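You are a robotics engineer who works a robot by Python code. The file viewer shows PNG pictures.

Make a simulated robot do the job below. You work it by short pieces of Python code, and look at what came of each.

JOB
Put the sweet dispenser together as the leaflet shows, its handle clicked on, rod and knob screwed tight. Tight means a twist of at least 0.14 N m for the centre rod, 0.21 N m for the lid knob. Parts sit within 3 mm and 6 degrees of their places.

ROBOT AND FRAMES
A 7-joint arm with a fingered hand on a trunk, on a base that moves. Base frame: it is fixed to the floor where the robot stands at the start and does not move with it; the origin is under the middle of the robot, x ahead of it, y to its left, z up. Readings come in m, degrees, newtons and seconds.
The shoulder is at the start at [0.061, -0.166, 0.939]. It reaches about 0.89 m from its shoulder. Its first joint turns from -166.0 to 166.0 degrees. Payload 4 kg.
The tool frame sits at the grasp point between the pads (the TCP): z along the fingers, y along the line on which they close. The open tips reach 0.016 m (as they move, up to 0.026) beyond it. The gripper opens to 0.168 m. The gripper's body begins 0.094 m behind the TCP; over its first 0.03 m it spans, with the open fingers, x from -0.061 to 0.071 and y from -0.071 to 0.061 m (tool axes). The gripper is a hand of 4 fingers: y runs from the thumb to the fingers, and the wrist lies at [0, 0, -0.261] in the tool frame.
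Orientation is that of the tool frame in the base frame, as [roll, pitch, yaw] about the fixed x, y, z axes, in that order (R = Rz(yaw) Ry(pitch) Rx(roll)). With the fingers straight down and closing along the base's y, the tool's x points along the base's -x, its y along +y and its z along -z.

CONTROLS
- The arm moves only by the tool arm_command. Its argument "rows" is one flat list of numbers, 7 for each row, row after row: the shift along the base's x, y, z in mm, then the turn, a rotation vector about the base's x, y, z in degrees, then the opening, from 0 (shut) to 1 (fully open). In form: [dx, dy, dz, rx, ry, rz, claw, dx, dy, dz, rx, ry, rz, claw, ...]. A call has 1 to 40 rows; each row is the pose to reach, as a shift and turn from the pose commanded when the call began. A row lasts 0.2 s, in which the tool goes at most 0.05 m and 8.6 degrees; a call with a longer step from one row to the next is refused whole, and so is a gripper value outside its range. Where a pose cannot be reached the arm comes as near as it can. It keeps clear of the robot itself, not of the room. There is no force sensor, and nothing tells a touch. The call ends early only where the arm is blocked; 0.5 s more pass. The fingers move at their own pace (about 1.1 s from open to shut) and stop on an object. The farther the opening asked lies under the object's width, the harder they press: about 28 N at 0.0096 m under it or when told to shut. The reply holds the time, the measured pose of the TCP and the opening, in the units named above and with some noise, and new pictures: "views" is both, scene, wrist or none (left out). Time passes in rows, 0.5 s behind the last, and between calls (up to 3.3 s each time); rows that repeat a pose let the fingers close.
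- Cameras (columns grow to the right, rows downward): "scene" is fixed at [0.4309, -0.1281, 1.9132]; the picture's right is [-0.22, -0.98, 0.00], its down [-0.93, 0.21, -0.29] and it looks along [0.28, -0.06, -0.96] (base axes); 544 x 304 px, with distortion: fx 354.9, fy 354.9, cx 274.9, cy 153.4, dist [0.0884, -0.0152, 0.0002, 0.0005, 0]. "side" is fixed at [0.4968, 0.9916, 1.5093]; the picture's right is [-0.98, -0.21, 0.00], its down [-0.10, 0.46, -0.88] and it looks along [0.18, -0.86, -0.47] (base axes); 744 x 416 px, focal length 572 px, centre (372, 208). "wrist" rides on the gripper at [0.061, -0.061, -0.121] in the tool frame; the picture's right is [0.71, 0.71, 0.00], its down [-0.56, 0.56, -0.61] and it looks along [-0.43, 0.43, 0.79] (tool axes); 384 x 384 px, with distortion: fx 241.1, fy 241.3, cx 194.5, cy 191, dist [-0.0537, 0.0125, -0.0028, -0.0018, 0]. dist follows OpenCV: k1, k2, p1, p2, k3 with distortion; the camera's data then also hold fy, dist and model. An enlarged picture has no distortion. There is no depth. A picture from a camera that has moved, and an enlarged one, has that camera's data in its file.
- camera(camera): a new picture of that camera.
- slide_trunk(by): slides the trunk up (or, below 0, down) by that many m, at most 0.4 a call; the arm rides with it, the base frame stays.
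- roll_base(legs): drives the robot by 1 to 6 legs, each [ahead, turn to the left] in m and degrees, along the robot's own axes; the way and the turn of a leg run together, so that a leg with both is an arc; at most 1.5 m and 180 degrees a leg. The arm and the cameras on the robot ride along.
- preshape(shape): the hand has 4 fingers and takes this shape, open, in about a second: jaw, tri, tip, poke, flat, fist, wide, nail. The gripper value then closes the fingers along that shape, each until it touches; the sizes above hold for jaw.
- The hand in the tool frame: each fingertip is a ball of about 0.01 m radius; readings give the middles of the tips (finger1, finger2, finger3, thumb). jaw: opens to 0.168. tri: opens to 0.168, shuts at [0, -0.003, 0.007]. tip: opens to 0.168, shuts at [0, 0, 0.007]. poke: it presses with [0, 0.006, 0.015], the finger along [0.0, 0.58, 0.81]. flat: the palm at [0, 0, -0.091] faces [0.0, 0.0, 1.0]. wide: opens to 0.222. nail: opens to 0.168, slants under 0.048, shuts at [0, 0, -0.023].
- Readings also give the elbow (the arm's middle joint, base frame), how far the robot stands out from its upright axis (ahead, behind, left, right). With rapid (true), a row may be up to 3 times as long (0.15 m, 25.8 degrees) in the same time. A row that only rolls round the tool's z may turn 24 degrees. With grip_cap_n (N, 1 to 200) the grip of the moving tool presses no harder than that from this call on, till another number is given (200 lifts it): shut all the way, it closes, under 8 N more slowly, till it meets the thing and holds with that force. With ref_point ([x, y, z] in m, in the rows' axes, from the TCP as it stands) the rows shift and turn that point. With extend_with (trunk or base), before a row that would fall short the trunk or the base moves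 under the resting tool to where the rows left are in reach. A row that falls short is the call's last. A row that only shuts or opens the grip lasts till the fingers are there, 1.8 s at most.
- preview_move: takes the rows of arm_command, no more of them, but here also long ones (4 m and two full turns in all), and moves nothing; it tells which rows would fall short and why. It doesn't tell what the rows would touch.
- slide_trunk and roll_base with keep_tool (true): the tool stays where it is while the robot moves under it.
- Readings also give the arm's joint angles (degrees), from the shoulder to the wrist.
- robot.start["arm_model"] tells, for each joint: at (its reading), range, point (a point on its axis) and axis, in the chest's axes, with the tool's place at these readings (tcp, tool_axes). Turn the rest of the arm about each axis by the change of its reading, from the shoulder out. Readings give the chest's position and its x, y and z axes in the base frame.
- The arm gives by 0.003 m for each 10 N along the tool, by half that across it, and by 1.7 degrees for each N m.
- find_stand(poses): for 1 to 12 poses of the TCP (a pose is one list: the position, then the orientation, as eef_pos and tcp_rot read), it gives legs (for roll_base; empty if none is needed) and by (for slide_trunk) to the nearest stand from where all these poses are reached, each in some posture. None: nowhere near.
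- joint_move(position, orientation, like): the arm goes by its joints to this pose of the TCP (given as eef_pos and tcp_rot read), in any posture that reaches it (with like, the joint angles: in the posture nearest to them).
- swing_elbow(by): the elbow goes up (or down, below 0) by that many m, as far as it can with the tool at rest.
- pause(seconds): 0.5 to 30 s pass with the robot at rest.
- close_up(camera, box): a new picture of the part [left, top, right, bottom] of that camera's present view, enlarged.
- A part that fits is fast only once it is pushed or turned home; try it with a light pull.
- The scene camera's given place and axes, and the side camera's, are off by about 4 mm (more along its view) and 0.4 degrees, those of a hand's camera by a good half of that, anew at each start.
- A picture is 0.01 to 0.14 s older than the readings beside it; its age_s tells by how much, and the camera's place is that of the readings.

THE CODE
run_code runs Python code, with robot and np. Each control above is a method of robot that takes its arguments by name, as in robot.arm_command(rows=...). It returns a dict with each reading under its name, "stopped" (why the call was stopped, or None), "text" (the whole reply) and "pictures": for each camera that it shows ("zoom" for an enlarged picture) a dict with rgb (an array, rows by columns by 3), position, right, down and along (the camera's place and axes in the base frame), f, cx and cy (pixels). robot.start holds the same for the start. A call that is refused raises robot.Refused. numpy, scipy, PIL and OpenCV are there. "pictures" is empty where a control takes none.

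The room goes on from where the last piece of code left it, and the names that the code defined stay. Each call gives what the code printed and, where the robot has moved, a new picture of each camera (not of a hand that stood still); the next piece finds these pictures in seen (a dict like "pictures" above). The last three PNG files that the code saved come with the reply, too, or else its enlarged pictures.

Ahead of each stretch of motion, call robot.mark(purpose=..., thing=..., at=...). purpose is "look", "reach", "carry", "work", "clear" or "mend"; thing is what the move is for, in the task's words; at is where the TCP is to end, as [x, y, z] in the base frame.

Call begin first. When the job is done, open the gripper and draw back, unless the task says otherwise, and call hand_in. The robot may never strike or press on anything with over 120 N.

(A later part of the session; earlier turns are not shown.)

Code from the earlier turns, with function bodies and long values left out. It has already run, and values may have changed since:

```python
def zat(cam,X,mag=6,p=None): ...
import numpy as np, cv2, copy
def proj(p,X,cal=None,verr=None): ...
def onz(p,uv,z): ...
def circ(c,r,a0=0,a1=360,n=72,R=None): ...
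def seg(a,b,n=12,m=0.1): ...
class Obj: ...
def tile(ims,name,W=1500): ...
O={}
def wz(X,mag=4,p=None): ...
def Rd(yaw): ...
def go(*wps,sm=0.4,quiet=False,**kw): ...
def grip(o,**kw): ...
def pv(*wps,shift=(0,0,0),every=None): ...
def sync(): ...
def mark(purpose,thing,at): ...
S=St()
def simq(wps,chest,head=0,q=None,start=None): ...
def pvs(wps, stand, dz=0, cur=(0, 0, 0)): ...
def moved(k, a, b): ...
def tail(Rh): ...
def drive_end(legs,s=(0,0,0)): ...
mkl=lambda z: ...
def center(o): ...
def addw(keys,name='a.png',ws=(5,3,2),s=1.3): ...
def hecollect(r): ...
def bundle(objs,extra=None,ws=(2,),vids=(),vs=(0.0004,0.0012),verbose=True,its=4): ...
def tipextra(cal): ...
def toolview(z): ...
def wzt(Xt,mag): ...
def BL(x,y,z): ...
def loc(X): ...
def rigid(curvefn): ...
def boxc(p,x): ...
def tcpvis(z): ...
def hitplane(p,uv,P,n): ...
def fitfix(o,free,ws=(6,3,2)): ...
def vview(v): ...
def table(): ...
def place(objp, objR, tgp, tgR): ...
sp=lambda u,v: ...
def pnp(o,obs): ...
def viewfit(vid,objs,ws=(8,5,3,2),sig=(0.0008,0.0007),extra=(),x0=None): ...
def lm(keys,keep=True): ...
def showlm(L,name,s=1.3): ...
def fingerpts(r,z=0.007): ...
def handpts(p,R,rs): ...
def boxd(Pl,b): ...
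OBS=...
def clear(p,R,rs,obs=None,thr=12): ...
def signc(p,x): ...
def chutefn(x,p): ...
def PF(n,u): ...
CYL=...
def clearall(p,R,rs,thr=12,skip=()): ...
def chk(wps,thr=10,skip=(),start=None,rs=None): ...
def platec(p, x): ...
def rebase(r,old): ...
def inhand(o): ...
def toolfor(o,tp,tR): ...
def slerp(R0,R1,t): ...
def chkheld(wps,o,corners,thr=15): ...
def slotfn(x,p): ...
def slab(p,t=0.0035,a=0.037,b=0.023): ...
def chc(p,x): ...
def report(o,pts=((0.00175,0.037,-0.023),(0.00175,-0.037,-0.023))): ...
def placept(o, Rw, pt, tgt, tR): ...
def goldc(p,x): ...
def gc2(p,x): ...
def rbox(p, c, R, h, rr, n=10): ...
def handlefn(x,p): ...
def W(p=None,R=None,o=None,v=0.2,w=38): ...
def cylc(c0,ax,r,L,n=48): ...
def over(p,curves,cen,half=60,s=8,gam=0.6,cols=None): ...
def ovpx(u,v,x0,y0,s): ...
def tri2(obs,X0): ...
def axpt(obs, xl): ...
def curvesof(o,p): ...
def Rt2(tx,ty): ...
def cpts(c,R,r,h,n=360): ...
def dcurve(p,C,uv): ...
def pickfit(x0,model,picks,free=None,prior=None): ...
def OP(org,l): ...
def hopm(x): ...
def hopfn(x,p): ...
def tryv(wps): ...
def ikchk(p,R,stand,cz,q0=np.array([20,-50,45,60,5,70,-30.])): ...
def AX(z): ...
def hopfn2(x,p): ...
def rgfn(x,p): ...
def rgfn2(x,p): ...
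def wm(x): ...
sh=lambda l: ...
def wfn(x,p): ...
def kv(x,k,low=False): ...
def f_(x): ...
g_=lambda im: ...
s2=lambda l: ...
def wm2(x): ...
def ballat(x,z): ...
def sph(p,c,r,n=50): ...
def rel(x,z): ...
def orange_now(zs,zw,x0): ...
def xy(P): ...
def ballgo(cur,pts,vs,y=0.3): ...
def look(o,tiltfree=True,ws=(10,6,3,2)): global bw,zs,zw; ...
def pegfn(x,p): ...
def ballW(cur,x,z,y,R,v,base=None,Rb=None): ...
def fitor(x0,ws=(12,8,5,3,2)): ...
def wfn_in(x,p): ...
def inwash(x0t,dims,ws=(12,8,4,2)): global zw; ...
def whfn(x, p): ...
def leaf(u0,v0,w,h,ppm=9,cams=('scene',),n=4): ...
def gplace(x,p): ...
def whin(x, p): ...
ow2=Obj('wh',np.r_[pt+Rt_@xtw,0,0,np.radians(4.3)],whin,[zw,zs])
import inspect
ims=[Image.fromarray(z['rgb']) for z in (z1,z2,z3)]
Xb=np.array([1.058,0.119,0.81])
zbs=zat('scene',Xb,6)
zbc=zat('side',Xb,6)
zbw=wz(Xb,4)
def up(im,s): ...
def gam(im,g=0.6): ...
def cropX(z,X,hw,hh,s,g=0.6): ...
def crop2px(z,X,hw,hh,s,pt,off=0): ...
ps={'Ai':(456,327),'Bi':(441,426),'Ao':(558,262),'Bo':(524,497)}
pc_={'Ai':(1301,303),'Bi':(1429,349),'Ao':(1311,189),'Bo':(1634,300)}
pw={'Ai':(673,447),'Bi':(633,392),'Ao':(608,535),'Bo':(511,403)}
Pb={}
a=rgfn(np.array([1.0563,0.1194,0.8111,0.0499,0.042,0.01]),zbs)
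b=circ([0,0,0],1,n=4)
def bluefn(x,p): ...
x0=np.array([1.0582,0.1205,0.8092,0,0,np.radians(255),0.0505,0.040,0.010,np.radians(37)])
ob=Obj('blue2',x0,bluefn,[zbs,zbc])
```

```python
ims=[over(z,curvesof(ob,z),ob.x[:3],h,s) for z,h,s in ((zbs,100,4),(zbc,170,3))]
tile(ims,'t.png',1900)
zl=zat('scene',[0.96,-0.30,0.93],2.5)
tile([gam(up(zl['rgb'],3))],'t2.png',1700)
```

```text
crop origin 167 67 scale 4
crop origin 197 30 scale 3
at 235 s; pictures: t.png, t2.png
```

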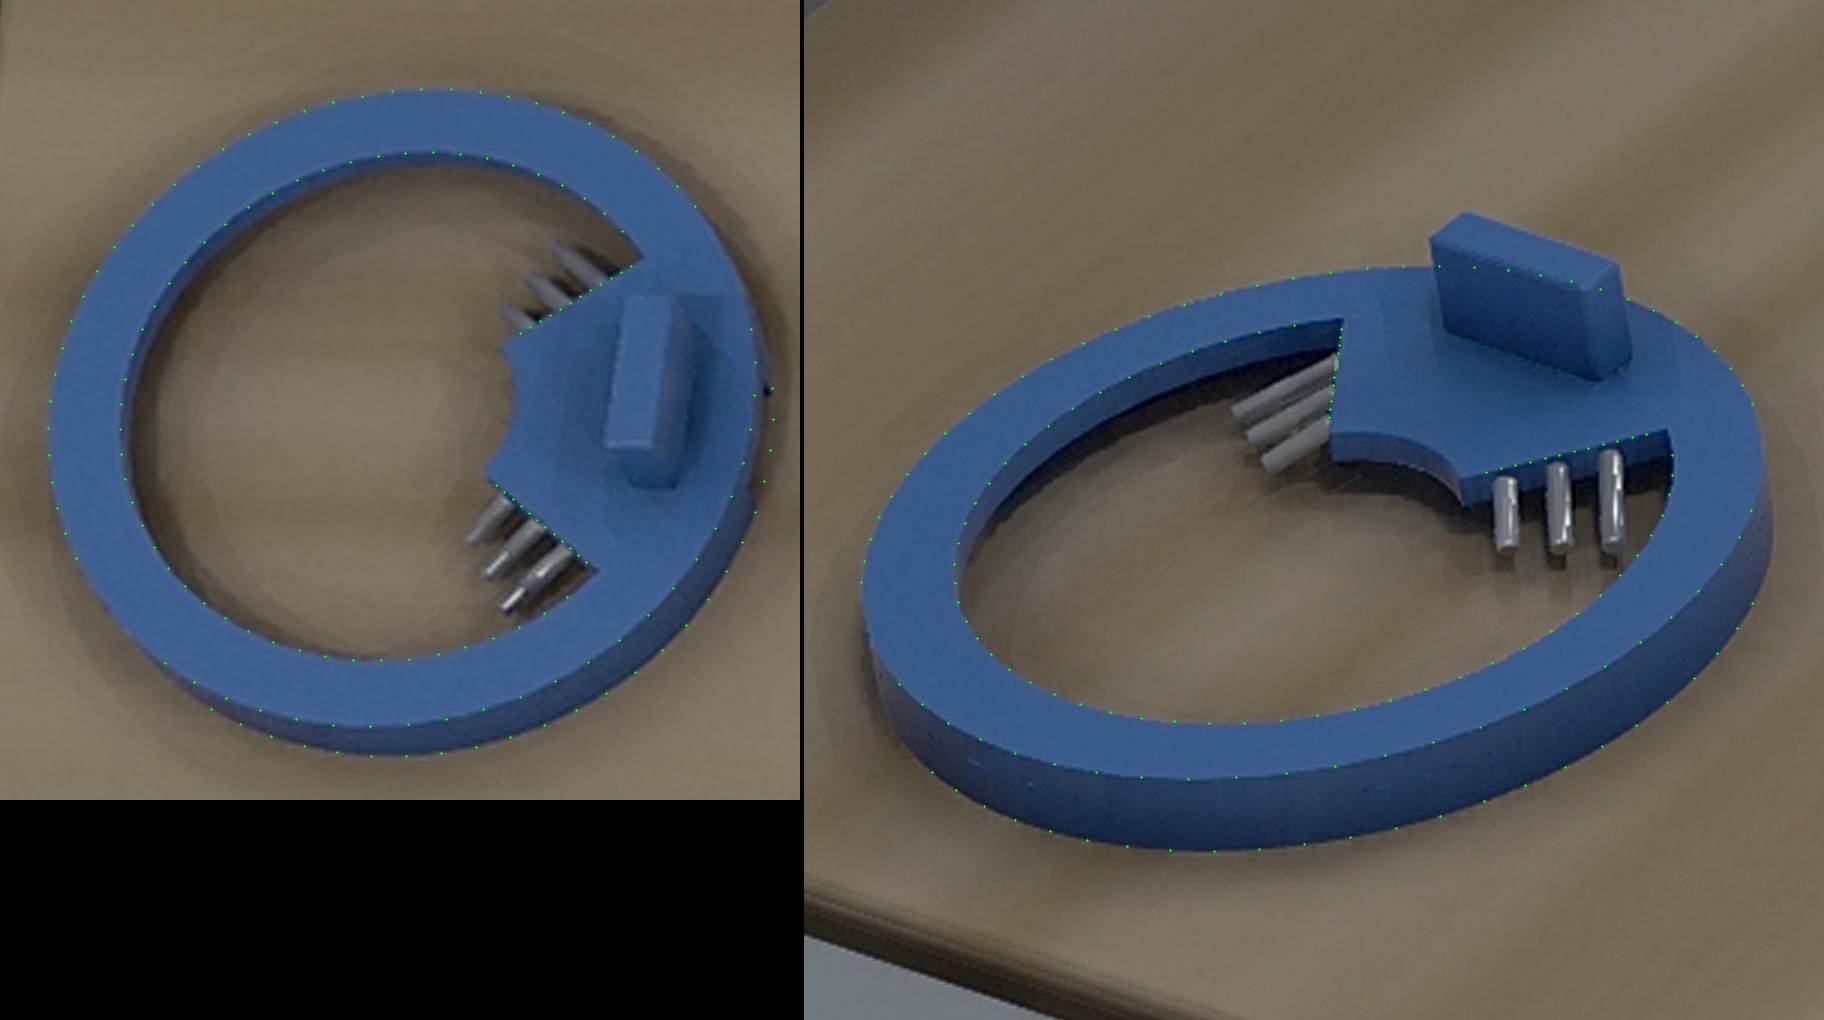

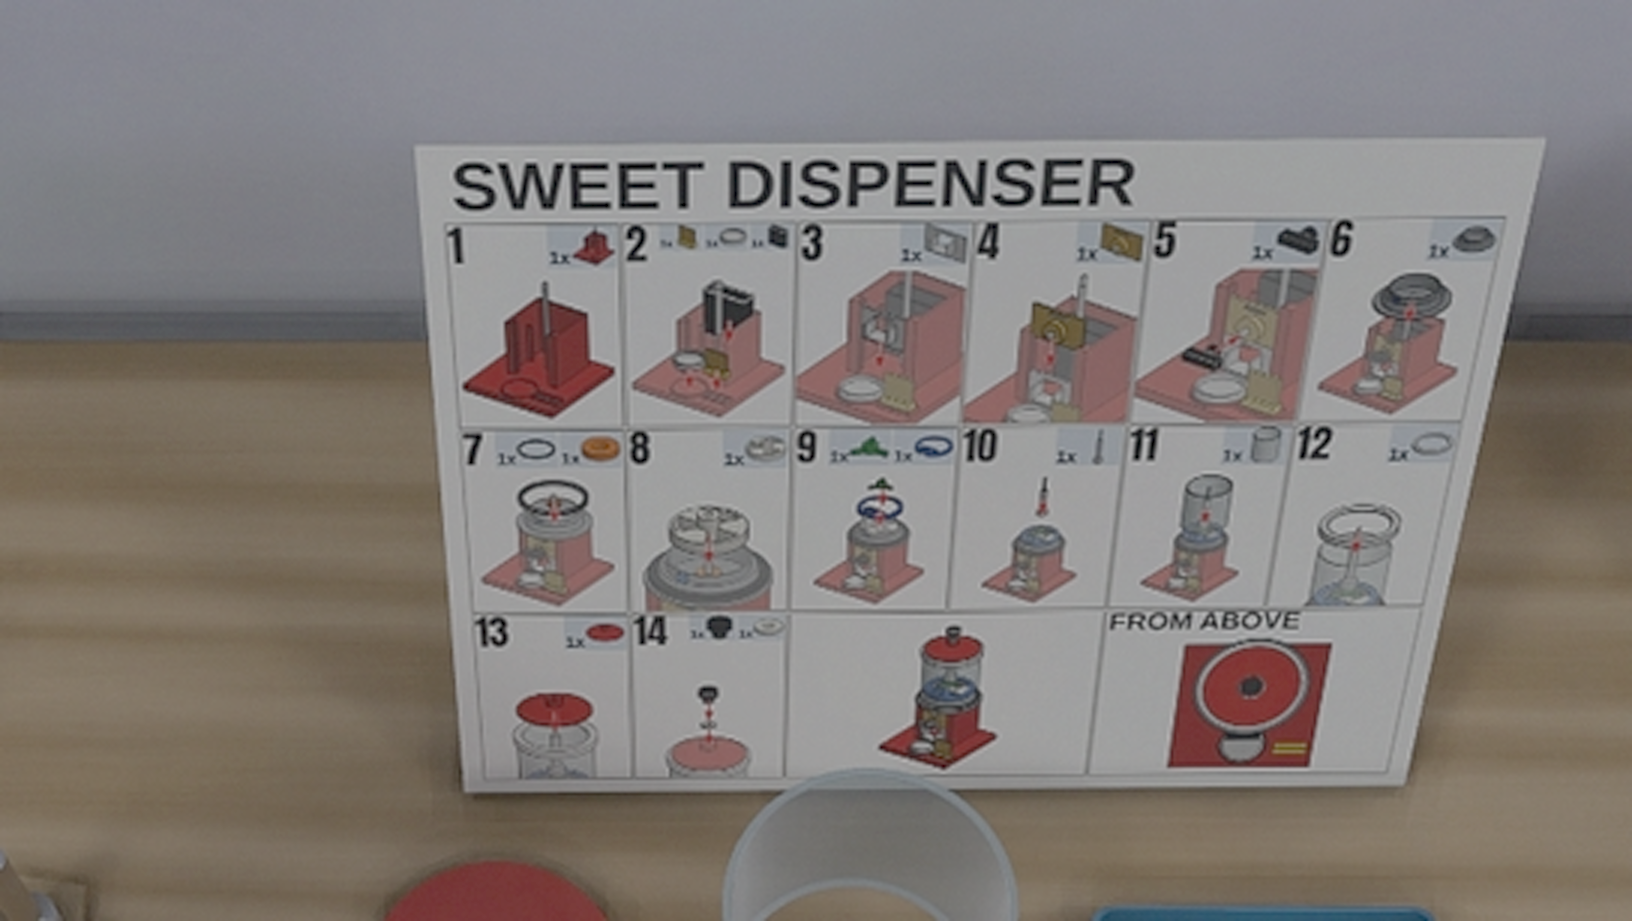

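```python
O['blue2']=ob
c=ob.x[:3]; ph=np.degrees(ob.x[5])
cur=[np.array([c+[0.05*np.cos(np.radians(ph+d)),0.05*np.sin(np.radians(ph+d)),-0.01] for d in (-10,-8,0,8,10)]),np.array([c+[0.05*np.cos(np.radians(ph+d)),0.05*np.sin(np.radians(ph+d)),-0.003] for d in (-10,-8,0,8,10)])]
im=over(zbs,cur,c+[0.05*np.cos(np.radians(ph)),0.05*np.sin(np.radians(ph)),-0.005],30,14)
tile([im],'t.png',900)
yb=ph+45-360
p0=S.p.copy()
wps=[W(p0+[0,0,0.012],o=0.033,v=0.06),W([p0[0],p0[1],1.018],Rd(-100),o=0.06,v=0.15),W([0.98,0.112,1.0],Rd(yb),o=0.125,v=0.24),W([1.0596,0.119,0.93],v=0.22),W([1.0596,0.119,0.845],v=0.15)]
print(pv(*wps))
CYL['wheelpost']=(0.7584,0.0891,0.004,0.9857)
chk(wps,thr=12)
```

```text
crop origin 326 145 scale 14
every row is in reach
clearance {'f1-post': (3.4, 1), 'f1-hopB': (10.9, 1), 'f1-hopC': (-0.1, 1), 'f1-wheelpost': (4.1, 1), 'f2-post': (2.8, 1), 'f2-hopB': (10.9, 1), 'f2-hopC': (-0.1, 1), 'f2-wheelpost': (3.4, 1), 'f3-post': (2.1, 1), 'f3-hopB': (10.9, 1), 'f3-hopC': (-0.1, 1), 'f3-wheelpost': (3.0, 1), 'th-post': (2.8, 1), 'th-hopB': (10.9, 1), 'th-hopC': (-0.1, 1), 'th-wheelpost': (3.8, 1)} rows 16
at 235 s; pictures: scene, wrist, side, t.png
```

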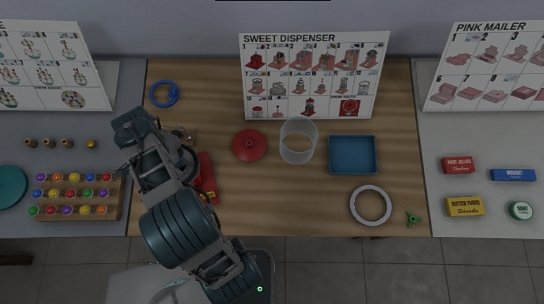

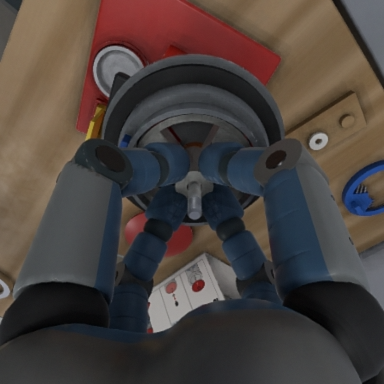

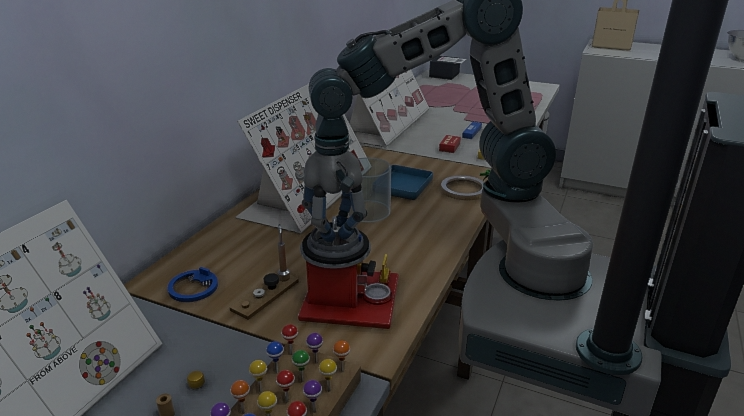

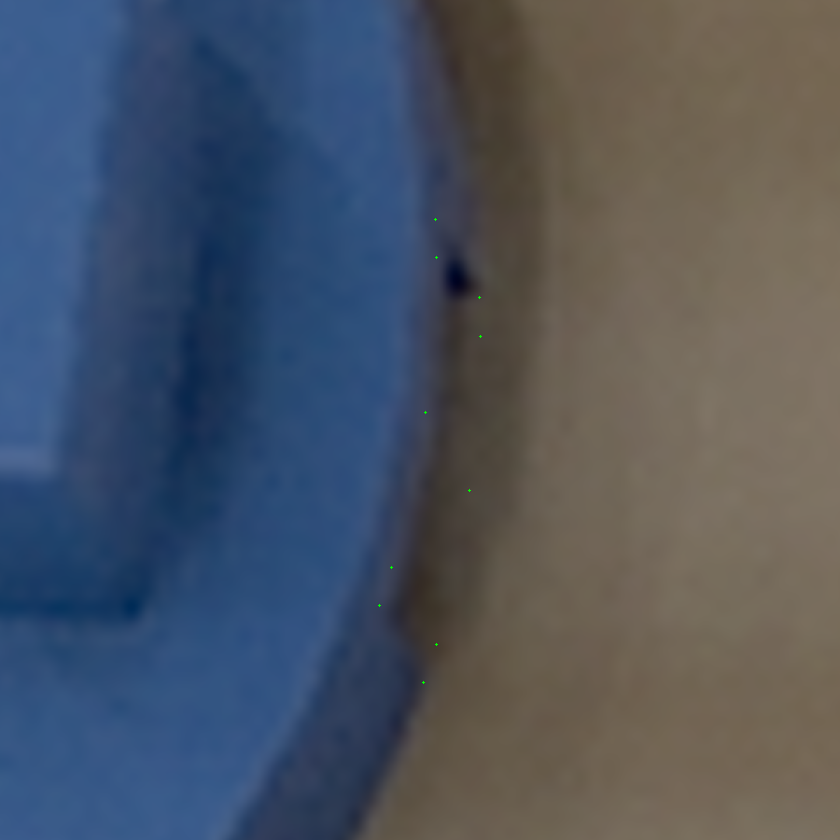

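```python
mark('clear','wheel',[0.7584,0.0896,1.018])
p0=S.p.copy()
r=grip(0.032,grip_cap_n=12)
mark('reach','blue brush ring',[1.0596,0.119,0.8168])
wps=[W(p0+[0,0,0.014],o=0.034,v=0.07),W([p0[0],p0[1],1.02],Rd(-102),o=0.06,v=0.15),W([0.98,0.112,1.005],Rd(yb),o=0.125,v=0.24),W([1.0596,0.119,0.93],v=0.22),W([1.0596,0.119,0.848],v=0.15)]
r=go(*wps); hecollect(r)
L=lm(['blue2'],keep=False)
viewfit(S.n,[],extra=L)
z=L[0][1]
tile([over(z,curvesof(ob,z),ob.x[:3],190,2)],'t.png',900)
```

```text
t 236.3 stop None tcp [0.7558 0.0893 0.9646] err mm [-2.6 -0.4 -0.6] deg [ 0.    0.   -0.13] open 0.0321
  q [52.8, -87.3, 10.9, 112.5, -0.1, 56.7, 36.1] chest [0.3113, 0.1326, 1.1024] tips [[25.5, 0.3, 6.9], [-0.1, 26.1, 5.9], [-24.9, 0.5, 6.6], [-0.4, -24.7, 5.9]]
t 239.8 stop None tcp [1.058  0.1187 0.8472] err mm [-1.6 -0.3 -0.8] deg [-0.1   0.17 -0.2 ] open 0.1243
  q [11.0, -32.0, 69.7, 38.2, 0.6, 72.2, -22.7] chest [0.311, 0.1319, 1.1039] tips [[71.6, 1.1, 7.3], [-0.1, 72.4, 7.0], [-71.5, 0.1, 6.5], [0.1, -70.6, 6.6]]
view 116 [2.24 1.03 0.59] [-0.009  0.018  0.004] inl 139 / 156 vis-cmd [-0.03  0.16 -0.44] [-0.18  0.12 -0.12]
crop origin -4 13 scale 2
at 240 s; pictures: scene, wrist, side, t.png
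```

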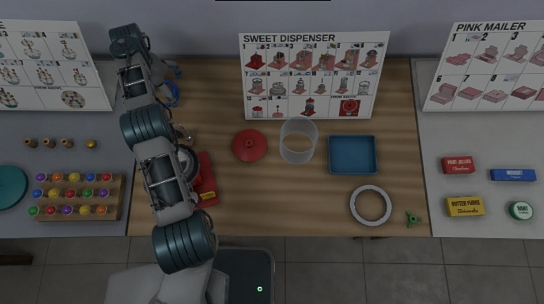

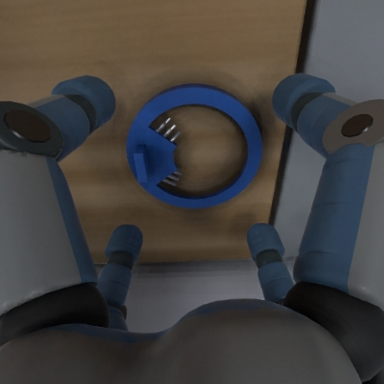

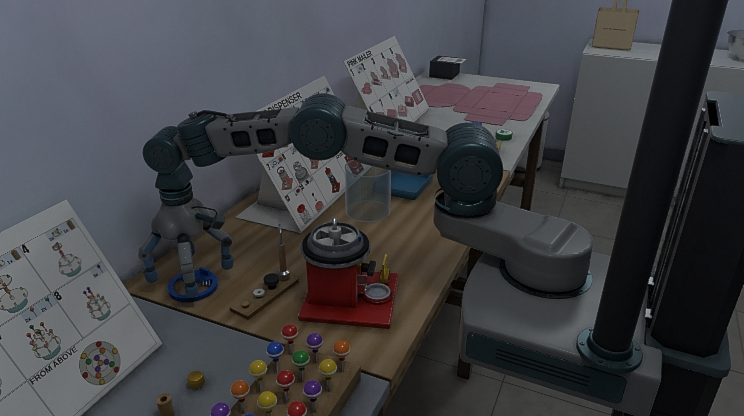

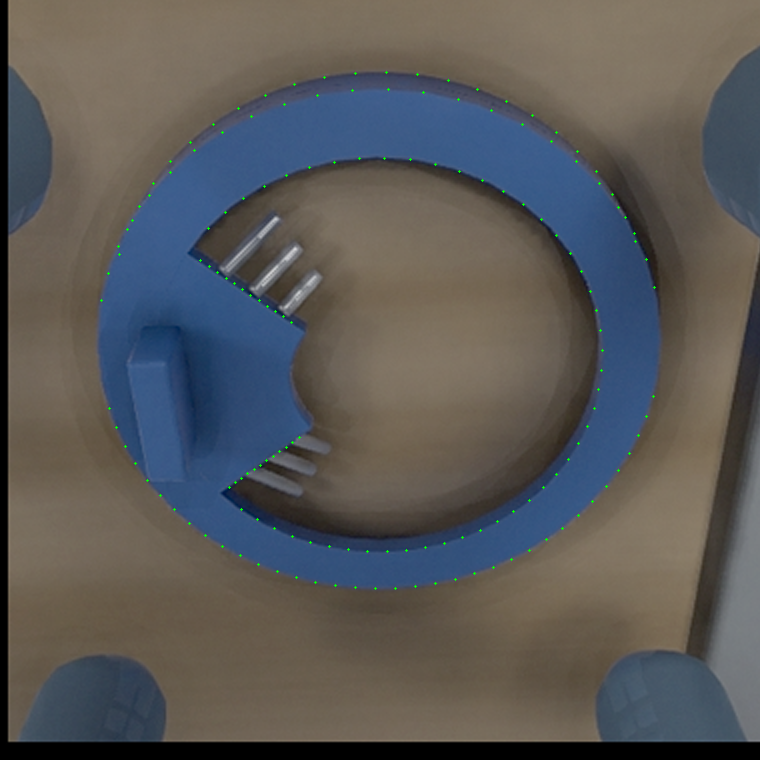

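```python
zws=zat('side',[0.7584,0.0891,0.95],6)
print(ow2.x)
xw=np.array([0.7584,0.0891,0.9603,0,0,np.radians(4.3)])
ow3=Obj('wheelP',xw,whin,[zws])
tile([over(zws,curvesof(ow3,zws),[0.7584,0.0891,0.945],190,4)],'t.png',1500)
```

```text
[ 0.758   0.0894  1.0232  0.0026 -0.0016  0.0811]
crop origin 181 25 scale 4
at 240 s; pictures: t.png
```

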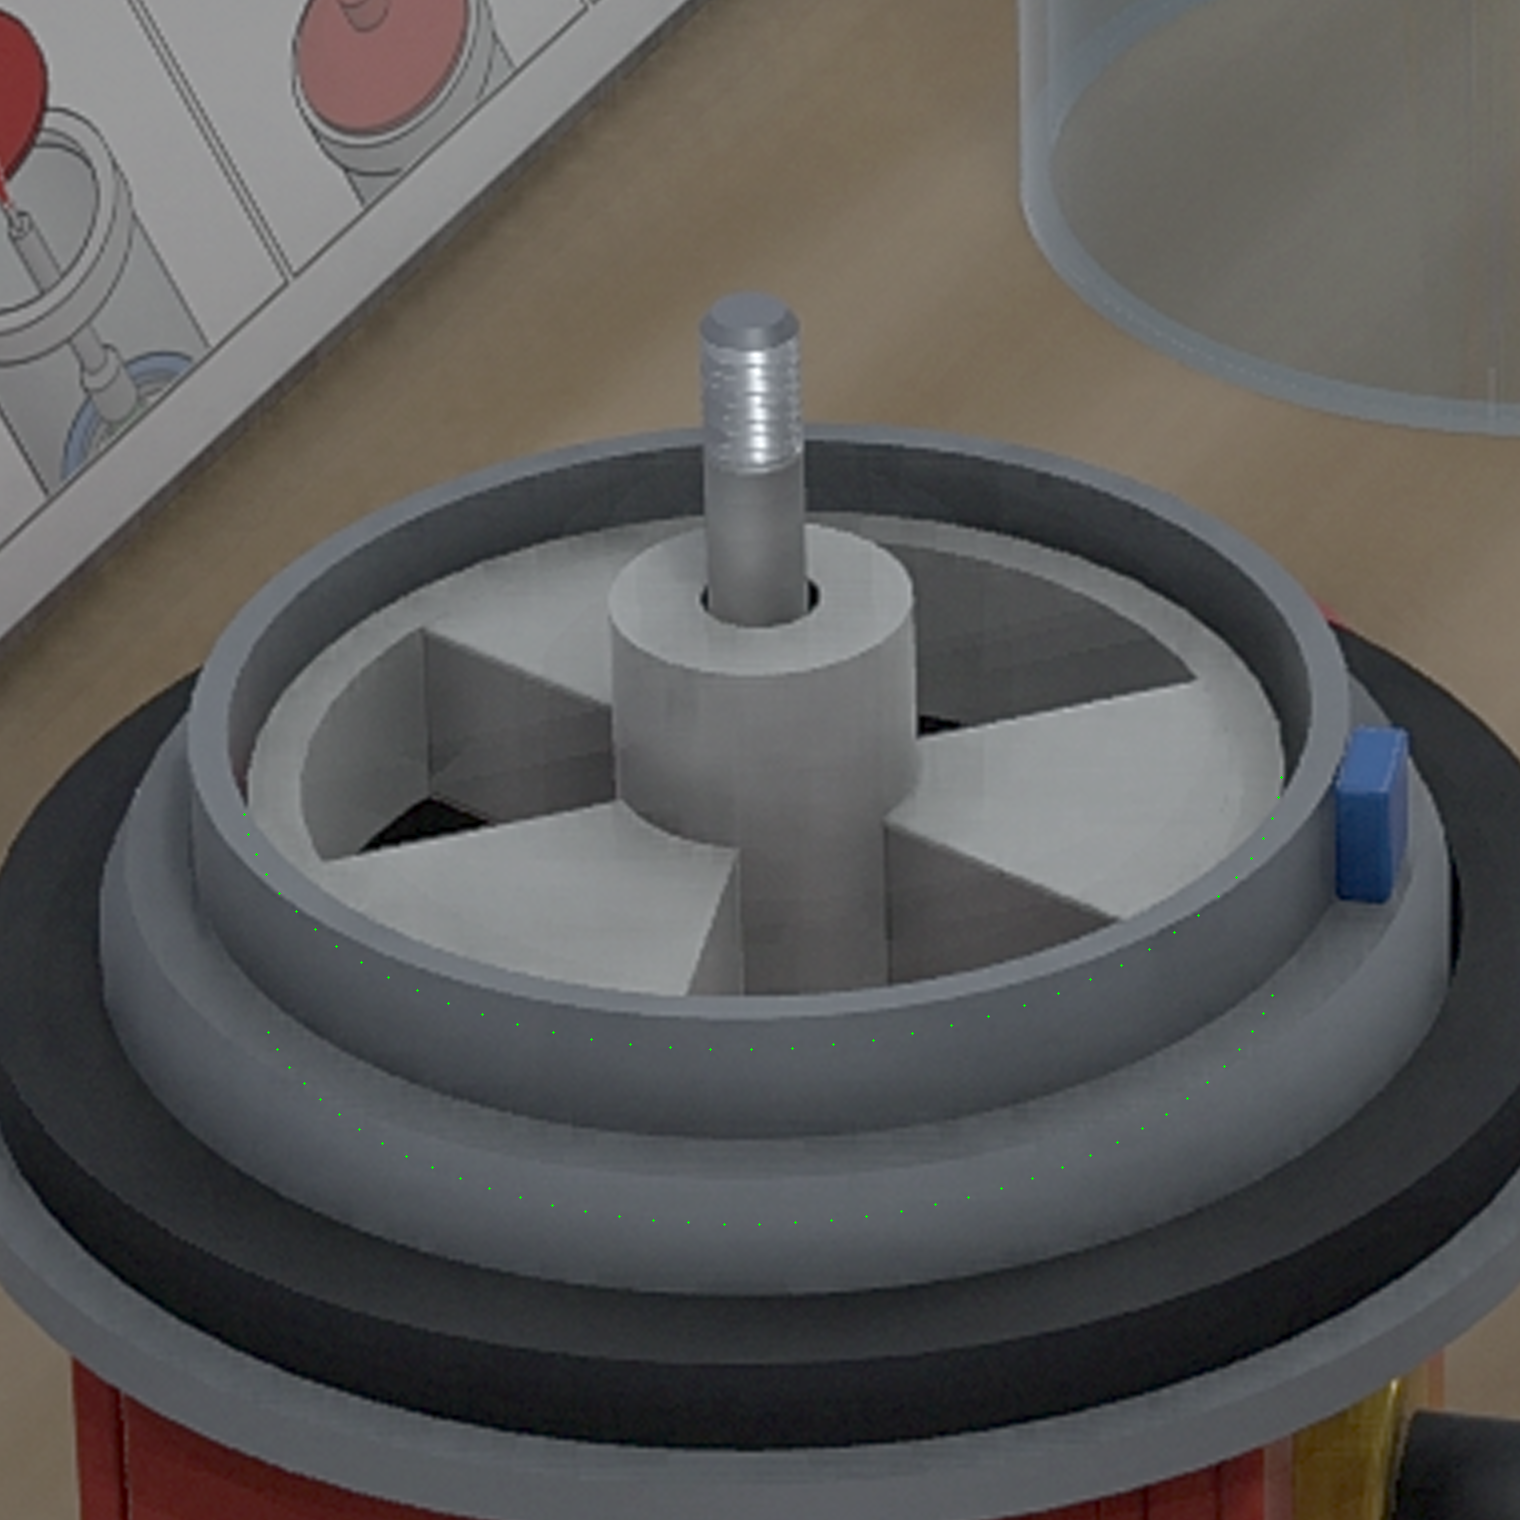

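```python
def whP(x,p):
    c=np.array(x[:3]); t=c-[0,0,0.016]; a=np.degrees(x[3])
    dv=np.array(p['position'])-c; az=np.degrees(np.arctan2(dv[1],dv[0]))
    L=[circ(c,0.01207,az-150,az+150,30),circ(t,0.0413,az+95,az+160,14),circ(t,0.0413,az-160,az-95,14)]
    for k,(r0,r1) in {-30:(0.018,0.036),30:(0.014,0.036),90:(0.014,0.028),150:(0.014,0.032),210:(0.016,0.036)}.items():
        u=np.array([np.cos(np.radians(a+k)),np.sin(np.radians(a+k)),0]); L.append(seg(t+u*r0,t+u*r1,n=10))
    return L
ow3=Obj('wheelP',np.array([0.7580,0.0894,0.9603,np.radians(4.3)]),whP,[zws])
fitfix(ow3,[0,2,3],ws=(8,5,3,2)); print(np.degrees(ow3.x[3]))
tile([over(zws,curvesof(ow3,zws),[0.7584,0.0891,0.95],150,4)],'t.png',1500)
```

```text
wheelP [0.7581 0.0894 0.9607 0.0805] ['side 0.13px 108/108']
4.615154994491193
crop origin 220 52 scale 4
at 240 s; pictures: t.png
```

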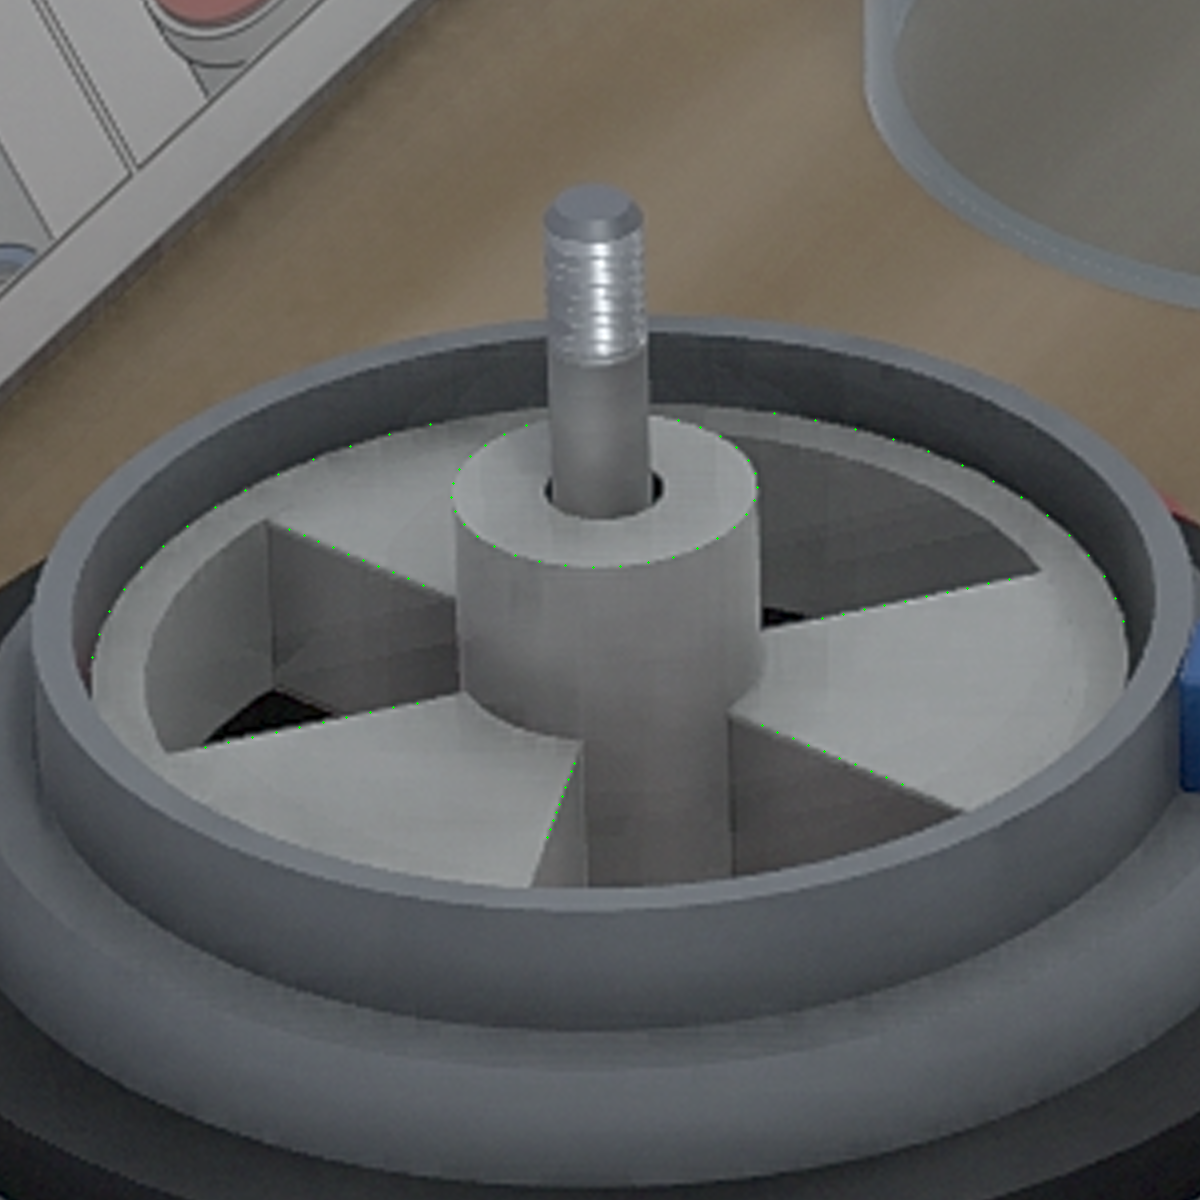

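```python
O['wheelP']=ow3
r=go(W([1.0596,0.1189,0.8168],o=0.116,v=0.06))
r=grip(0.09,grip_cap_n=12); hecollect(r)
z1=zat('side',[1.0596,0.119,0.812],6)
L=lm(['blue2'],keep=False); z=L[0][1]
tile([over(z,curvesof(ob,z),ob.x[:3],190,2),over(z1,curvesof(ob,z1),ob.x[:3],200,2)],'t.png',1600)
```

```text
t 241.2 stop None tcp [1.0569 0.1195 0.8172] err mm [-2.7  0.6  0.4] deg [-0.09 -0.05 -0.1 ] open 0.1167
  q [10.5, -31.3, 72.8, 38.5, 0.2, 68.7, -22.6] chest [0.3108, 0.1319, 1.104] tips [[68.5, -0.3, 7.2], [0.5, 67.5, 7.0], [-68.2, 0.2, 6.9], [-0.1, -66.9, 7.1]]
t 242.3 stop None tcp [1.0569 0.1195 0.8174] err mm [-2.7  0.6  0.6] deg [-0.09 -0.05 -0.2 ] open 0.0931
  q [10.6, -31.4, 72.7, 38.6, 0.2, 68.6, -22.6] chest [0.3108, 0.132, 1.104] tips [[57.2, 1.0, 5.6], [0.7, 57.1, 6.6], [-55.9, -0.2, 4.8], [0.3, -55.0, 5.9]]
crop origin 1 14 scale 2
crop origin 172 5 scale 2
at 242 s; pictures: scene, wrist, side, t.png
```

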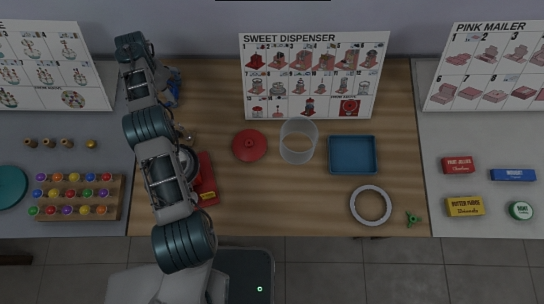

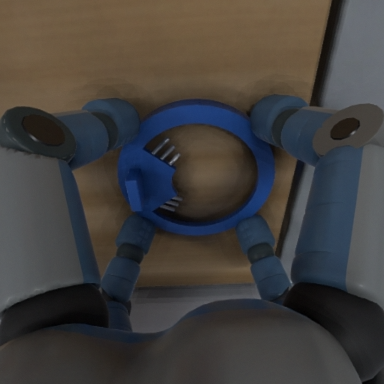

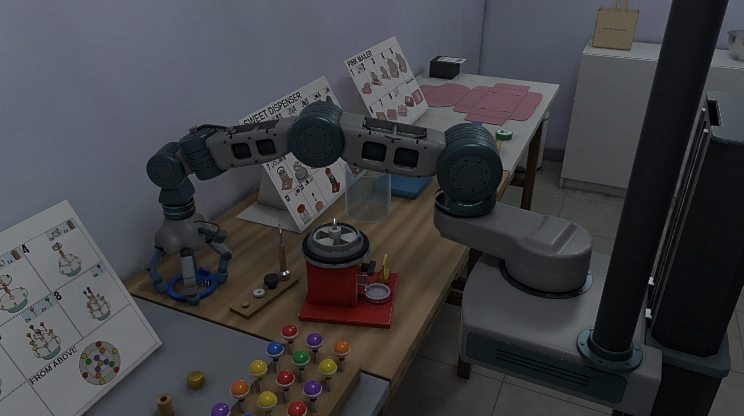

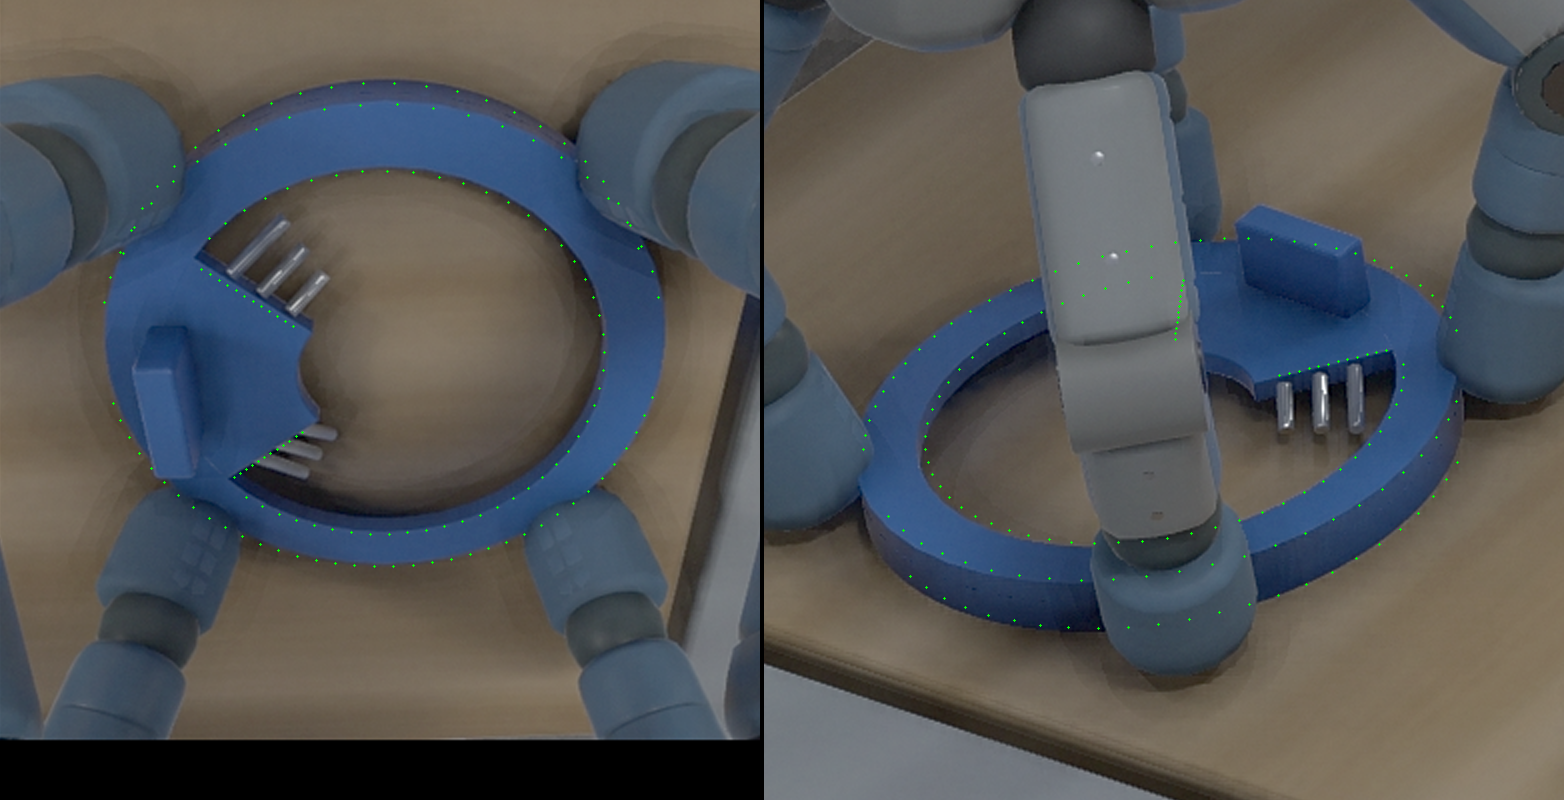

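```python
mark('carry','blue brush ring',[0.7577,0.0894,0.961])
r=go(W(S.p+[0,0,0.006],o=0.086,v=0.02),W(S.p+[0,0,0.045],v=0.08)); hecollect(r)
def inhand(fn,x0,free,name='h',mag=2.0,ws=(12,8,4,2),side=True,Xc=None):
    Xc=np.array(x0[:3]) if Xc is None else np.array(Xc)
    zw=wz(Xc,mag); vs=[zw]
    if side: vs.append(zat('side',Xc,6))
    o=Obj(name,np.array(x0,float),fn,vs); fitfix(o,free,ws=ws)
    return o,vs
x0=ob.x.copy(); x0[2]+=0.045
oh,vs=inhand(bluefn,x0,[0,1,2,3,4,5],mag=1.4,side=False)
pv_,Rv_=tcpvis(vs[0])[:2]
print('tool',Rv_.T@(oh.x[:3]-pv_)*1000,'tilt',np.degrees(oh.x[3:6]))
tile([over(vs[0],curvesof(oh,vs[0]),oh.x[:3],190,2)],'t.png',1600)
```

```text
t 244.0 stop None tcp [1.0565 0.119  0.8616] err mm [-3.1  0.1 -0.2] deg [-0.22 -0.01 -0.2 ] open 0.0925
  q [10.5, -31.3, 67.6, 39.4, 0.6, 73.0, -22.9] chest [0.3109, 0.1319, 1.1039] tips [[57.2, 1.0, 5.6], [0.7, 57.1, 6.6], [-55.3, -0.3, 6.9], [0.3, -55.0, 5.9]]
h [1.0589 0.1187 0.8545 0.0075 0.0003 4.4436 0.05   0.0399 0.01   0.6665] ['wrist 0.16px 136/156']
tool [0.0944 1.0129 7.9753] tilt [  0.4318   0.0165 254.5981]
crop origin 0 1 scale 2
at 244 s; pictures: scene, wrist, side, t.png
```

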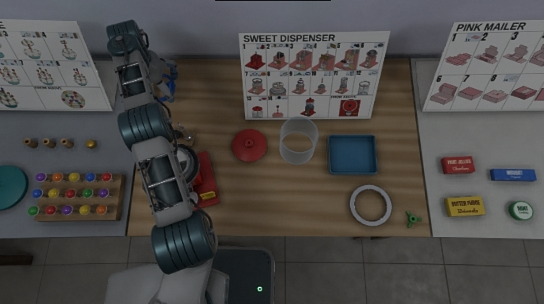

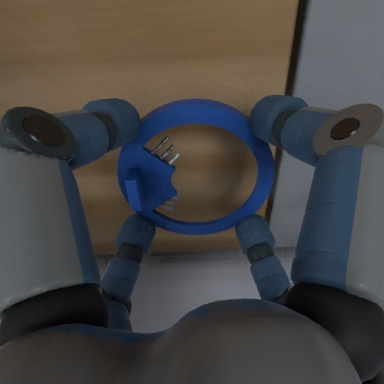

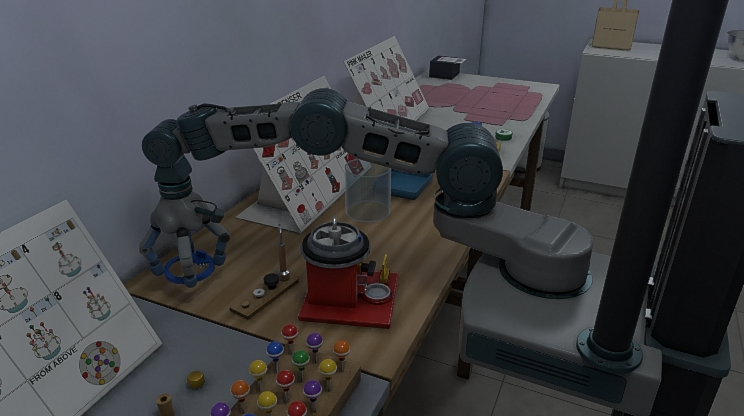

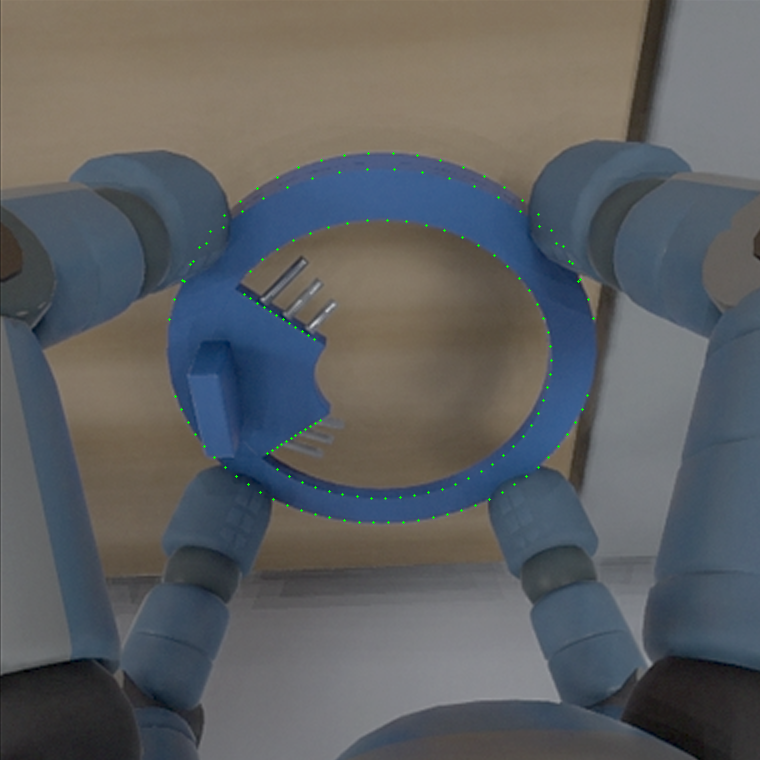

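```python
xtb=Rv_.T@(oh.x[:3]-pv_)
print(O['hop'].x)
hc=O['hop'].x[:2]
yp=yb+(184.3-254.7)
Rb=Rd(yp)
pt=np.array([hc[0],hc[1],0.9504+0.007+0.010])-Rb@xtb+np.array([0.0003,0,0.001])
print(pt,yp)
wps=[W([1.04,0.117,0.965],Rd(yb-15),v=0.2),W([0.95,0.108,1.025],Rd(yb-40),v=0.22),W([pt[0],pt[1],1.025],Rb,v=0.2),W(pt,v=0.08)]
print(pv(*wps)); 
CYL.pop('blue',None)
chk(wps,thr=15)
```

```text
[ 0.7576  0.0893  0.9504 -0.0006 -0.0001  0.0461  0.043   0.0515  0.011   0.0281  0.0681  0.005   0.0045  0.028 ]
[0.7571 0.0899 0.9764] -130.50120294494496
every row is in reach
clearance {'f1-hopC': (10.7, 16), 'f2-hopC': (10.4, 16), 'f3-hopC': (10.9, 16), 'th-hopC': (11.3, 16)} rows 16
at 244 s; pictures: scene, wrist, side
```

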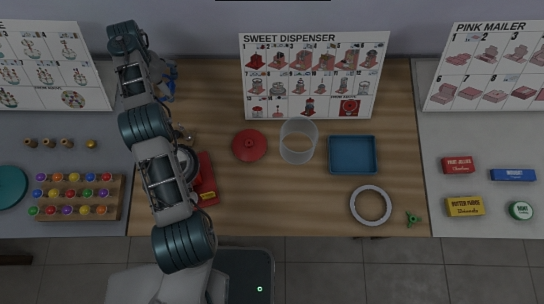

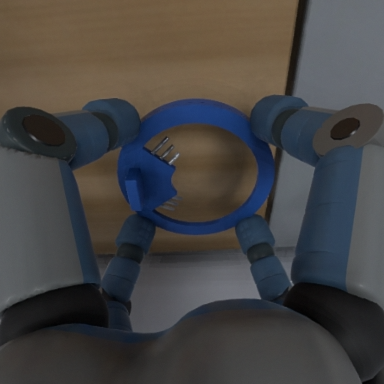

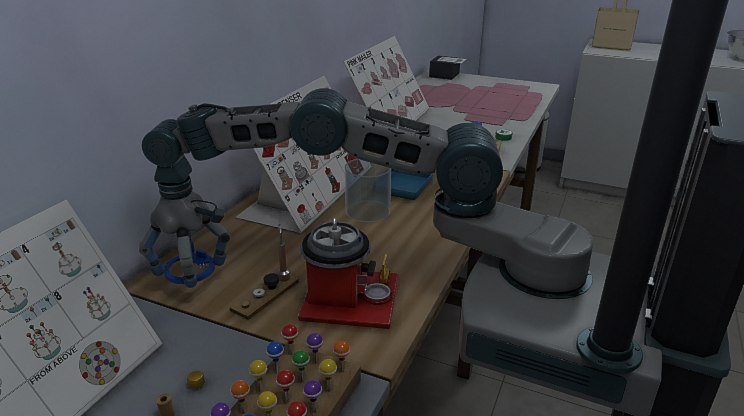

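```python
r=go(*wps); hecollect(r)
def atdisp(keys=('hop','gasketP')):
    L=lm(list(keys),keep=False); viewfit(S.n,[],extra=L); return L
L=atdisp()
zw=L[0][1]; pv_,Rv_=tcpvis(zw)[:2]
x0=oh.x.copy(); x0[:3]=pv_+Rv_@xtb; x0[3:5]=0; x0[5]=np.radians(184.3)
oh2,vs=inhand(bluefn,x0,[0,1,2,3,4,5],mag=1.8,ws=(8,5,3,2))
print('ring-hop mm',(oh2.x[:2]-hc)*1000,'bottom',oh2.x[2]-0.01,'tilt/az',np.degrees(oh2.x[3:6]))
tile([over(vs[0],curvesof(oh2,vs[0]),oh2.x[:3],190,2),over(vs[1],curvesof(oh2,vs[1]),oh2.x[:3],200,2)],'t.png',1600)
```

```text
t 247.7 stop None tcp [0.7553 0.09   0.976 ] err mm [-1.8  0.1 -0.4] deg [-0.42 -0.03  0.  ] open 0.0925
  q [50.9, -85.9, 8.7, 113.6, 0.6, 57.7, 61.5] chest [0.3101, 0.1325, 1.1065] tips [[57.2, 1.0, 5.6], [0.7, 57.1, 6.6], [-55.3, -0.3, 6.9], [0.3, -55.0, 5.9]]
view 120 [ 0.37 -0.72  0.13] [0.006 0.003 0.   ] inl 153 / 338 vis-cmd [-0.58  0.79 -0.34] [-0.3  -0.19  0.11]
h [ 0.7575  0.09    0.9678 -0.0022 -0.0127  3.2223  0.05    0.0399  0.01    0.6665] ['wrist 0.24px 133/156', 'side 0.15px 112/156']
ring-hop mm [-0.1391  0.7056] bottom 0.9577620169753595 tilt/az [ -0.1253  -0.7278 184.6236]
crop origin 1 1 scale 2
crop origin 170 2 scale 2
at 248 s; pictures: scene, wrist, side, t.png
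```

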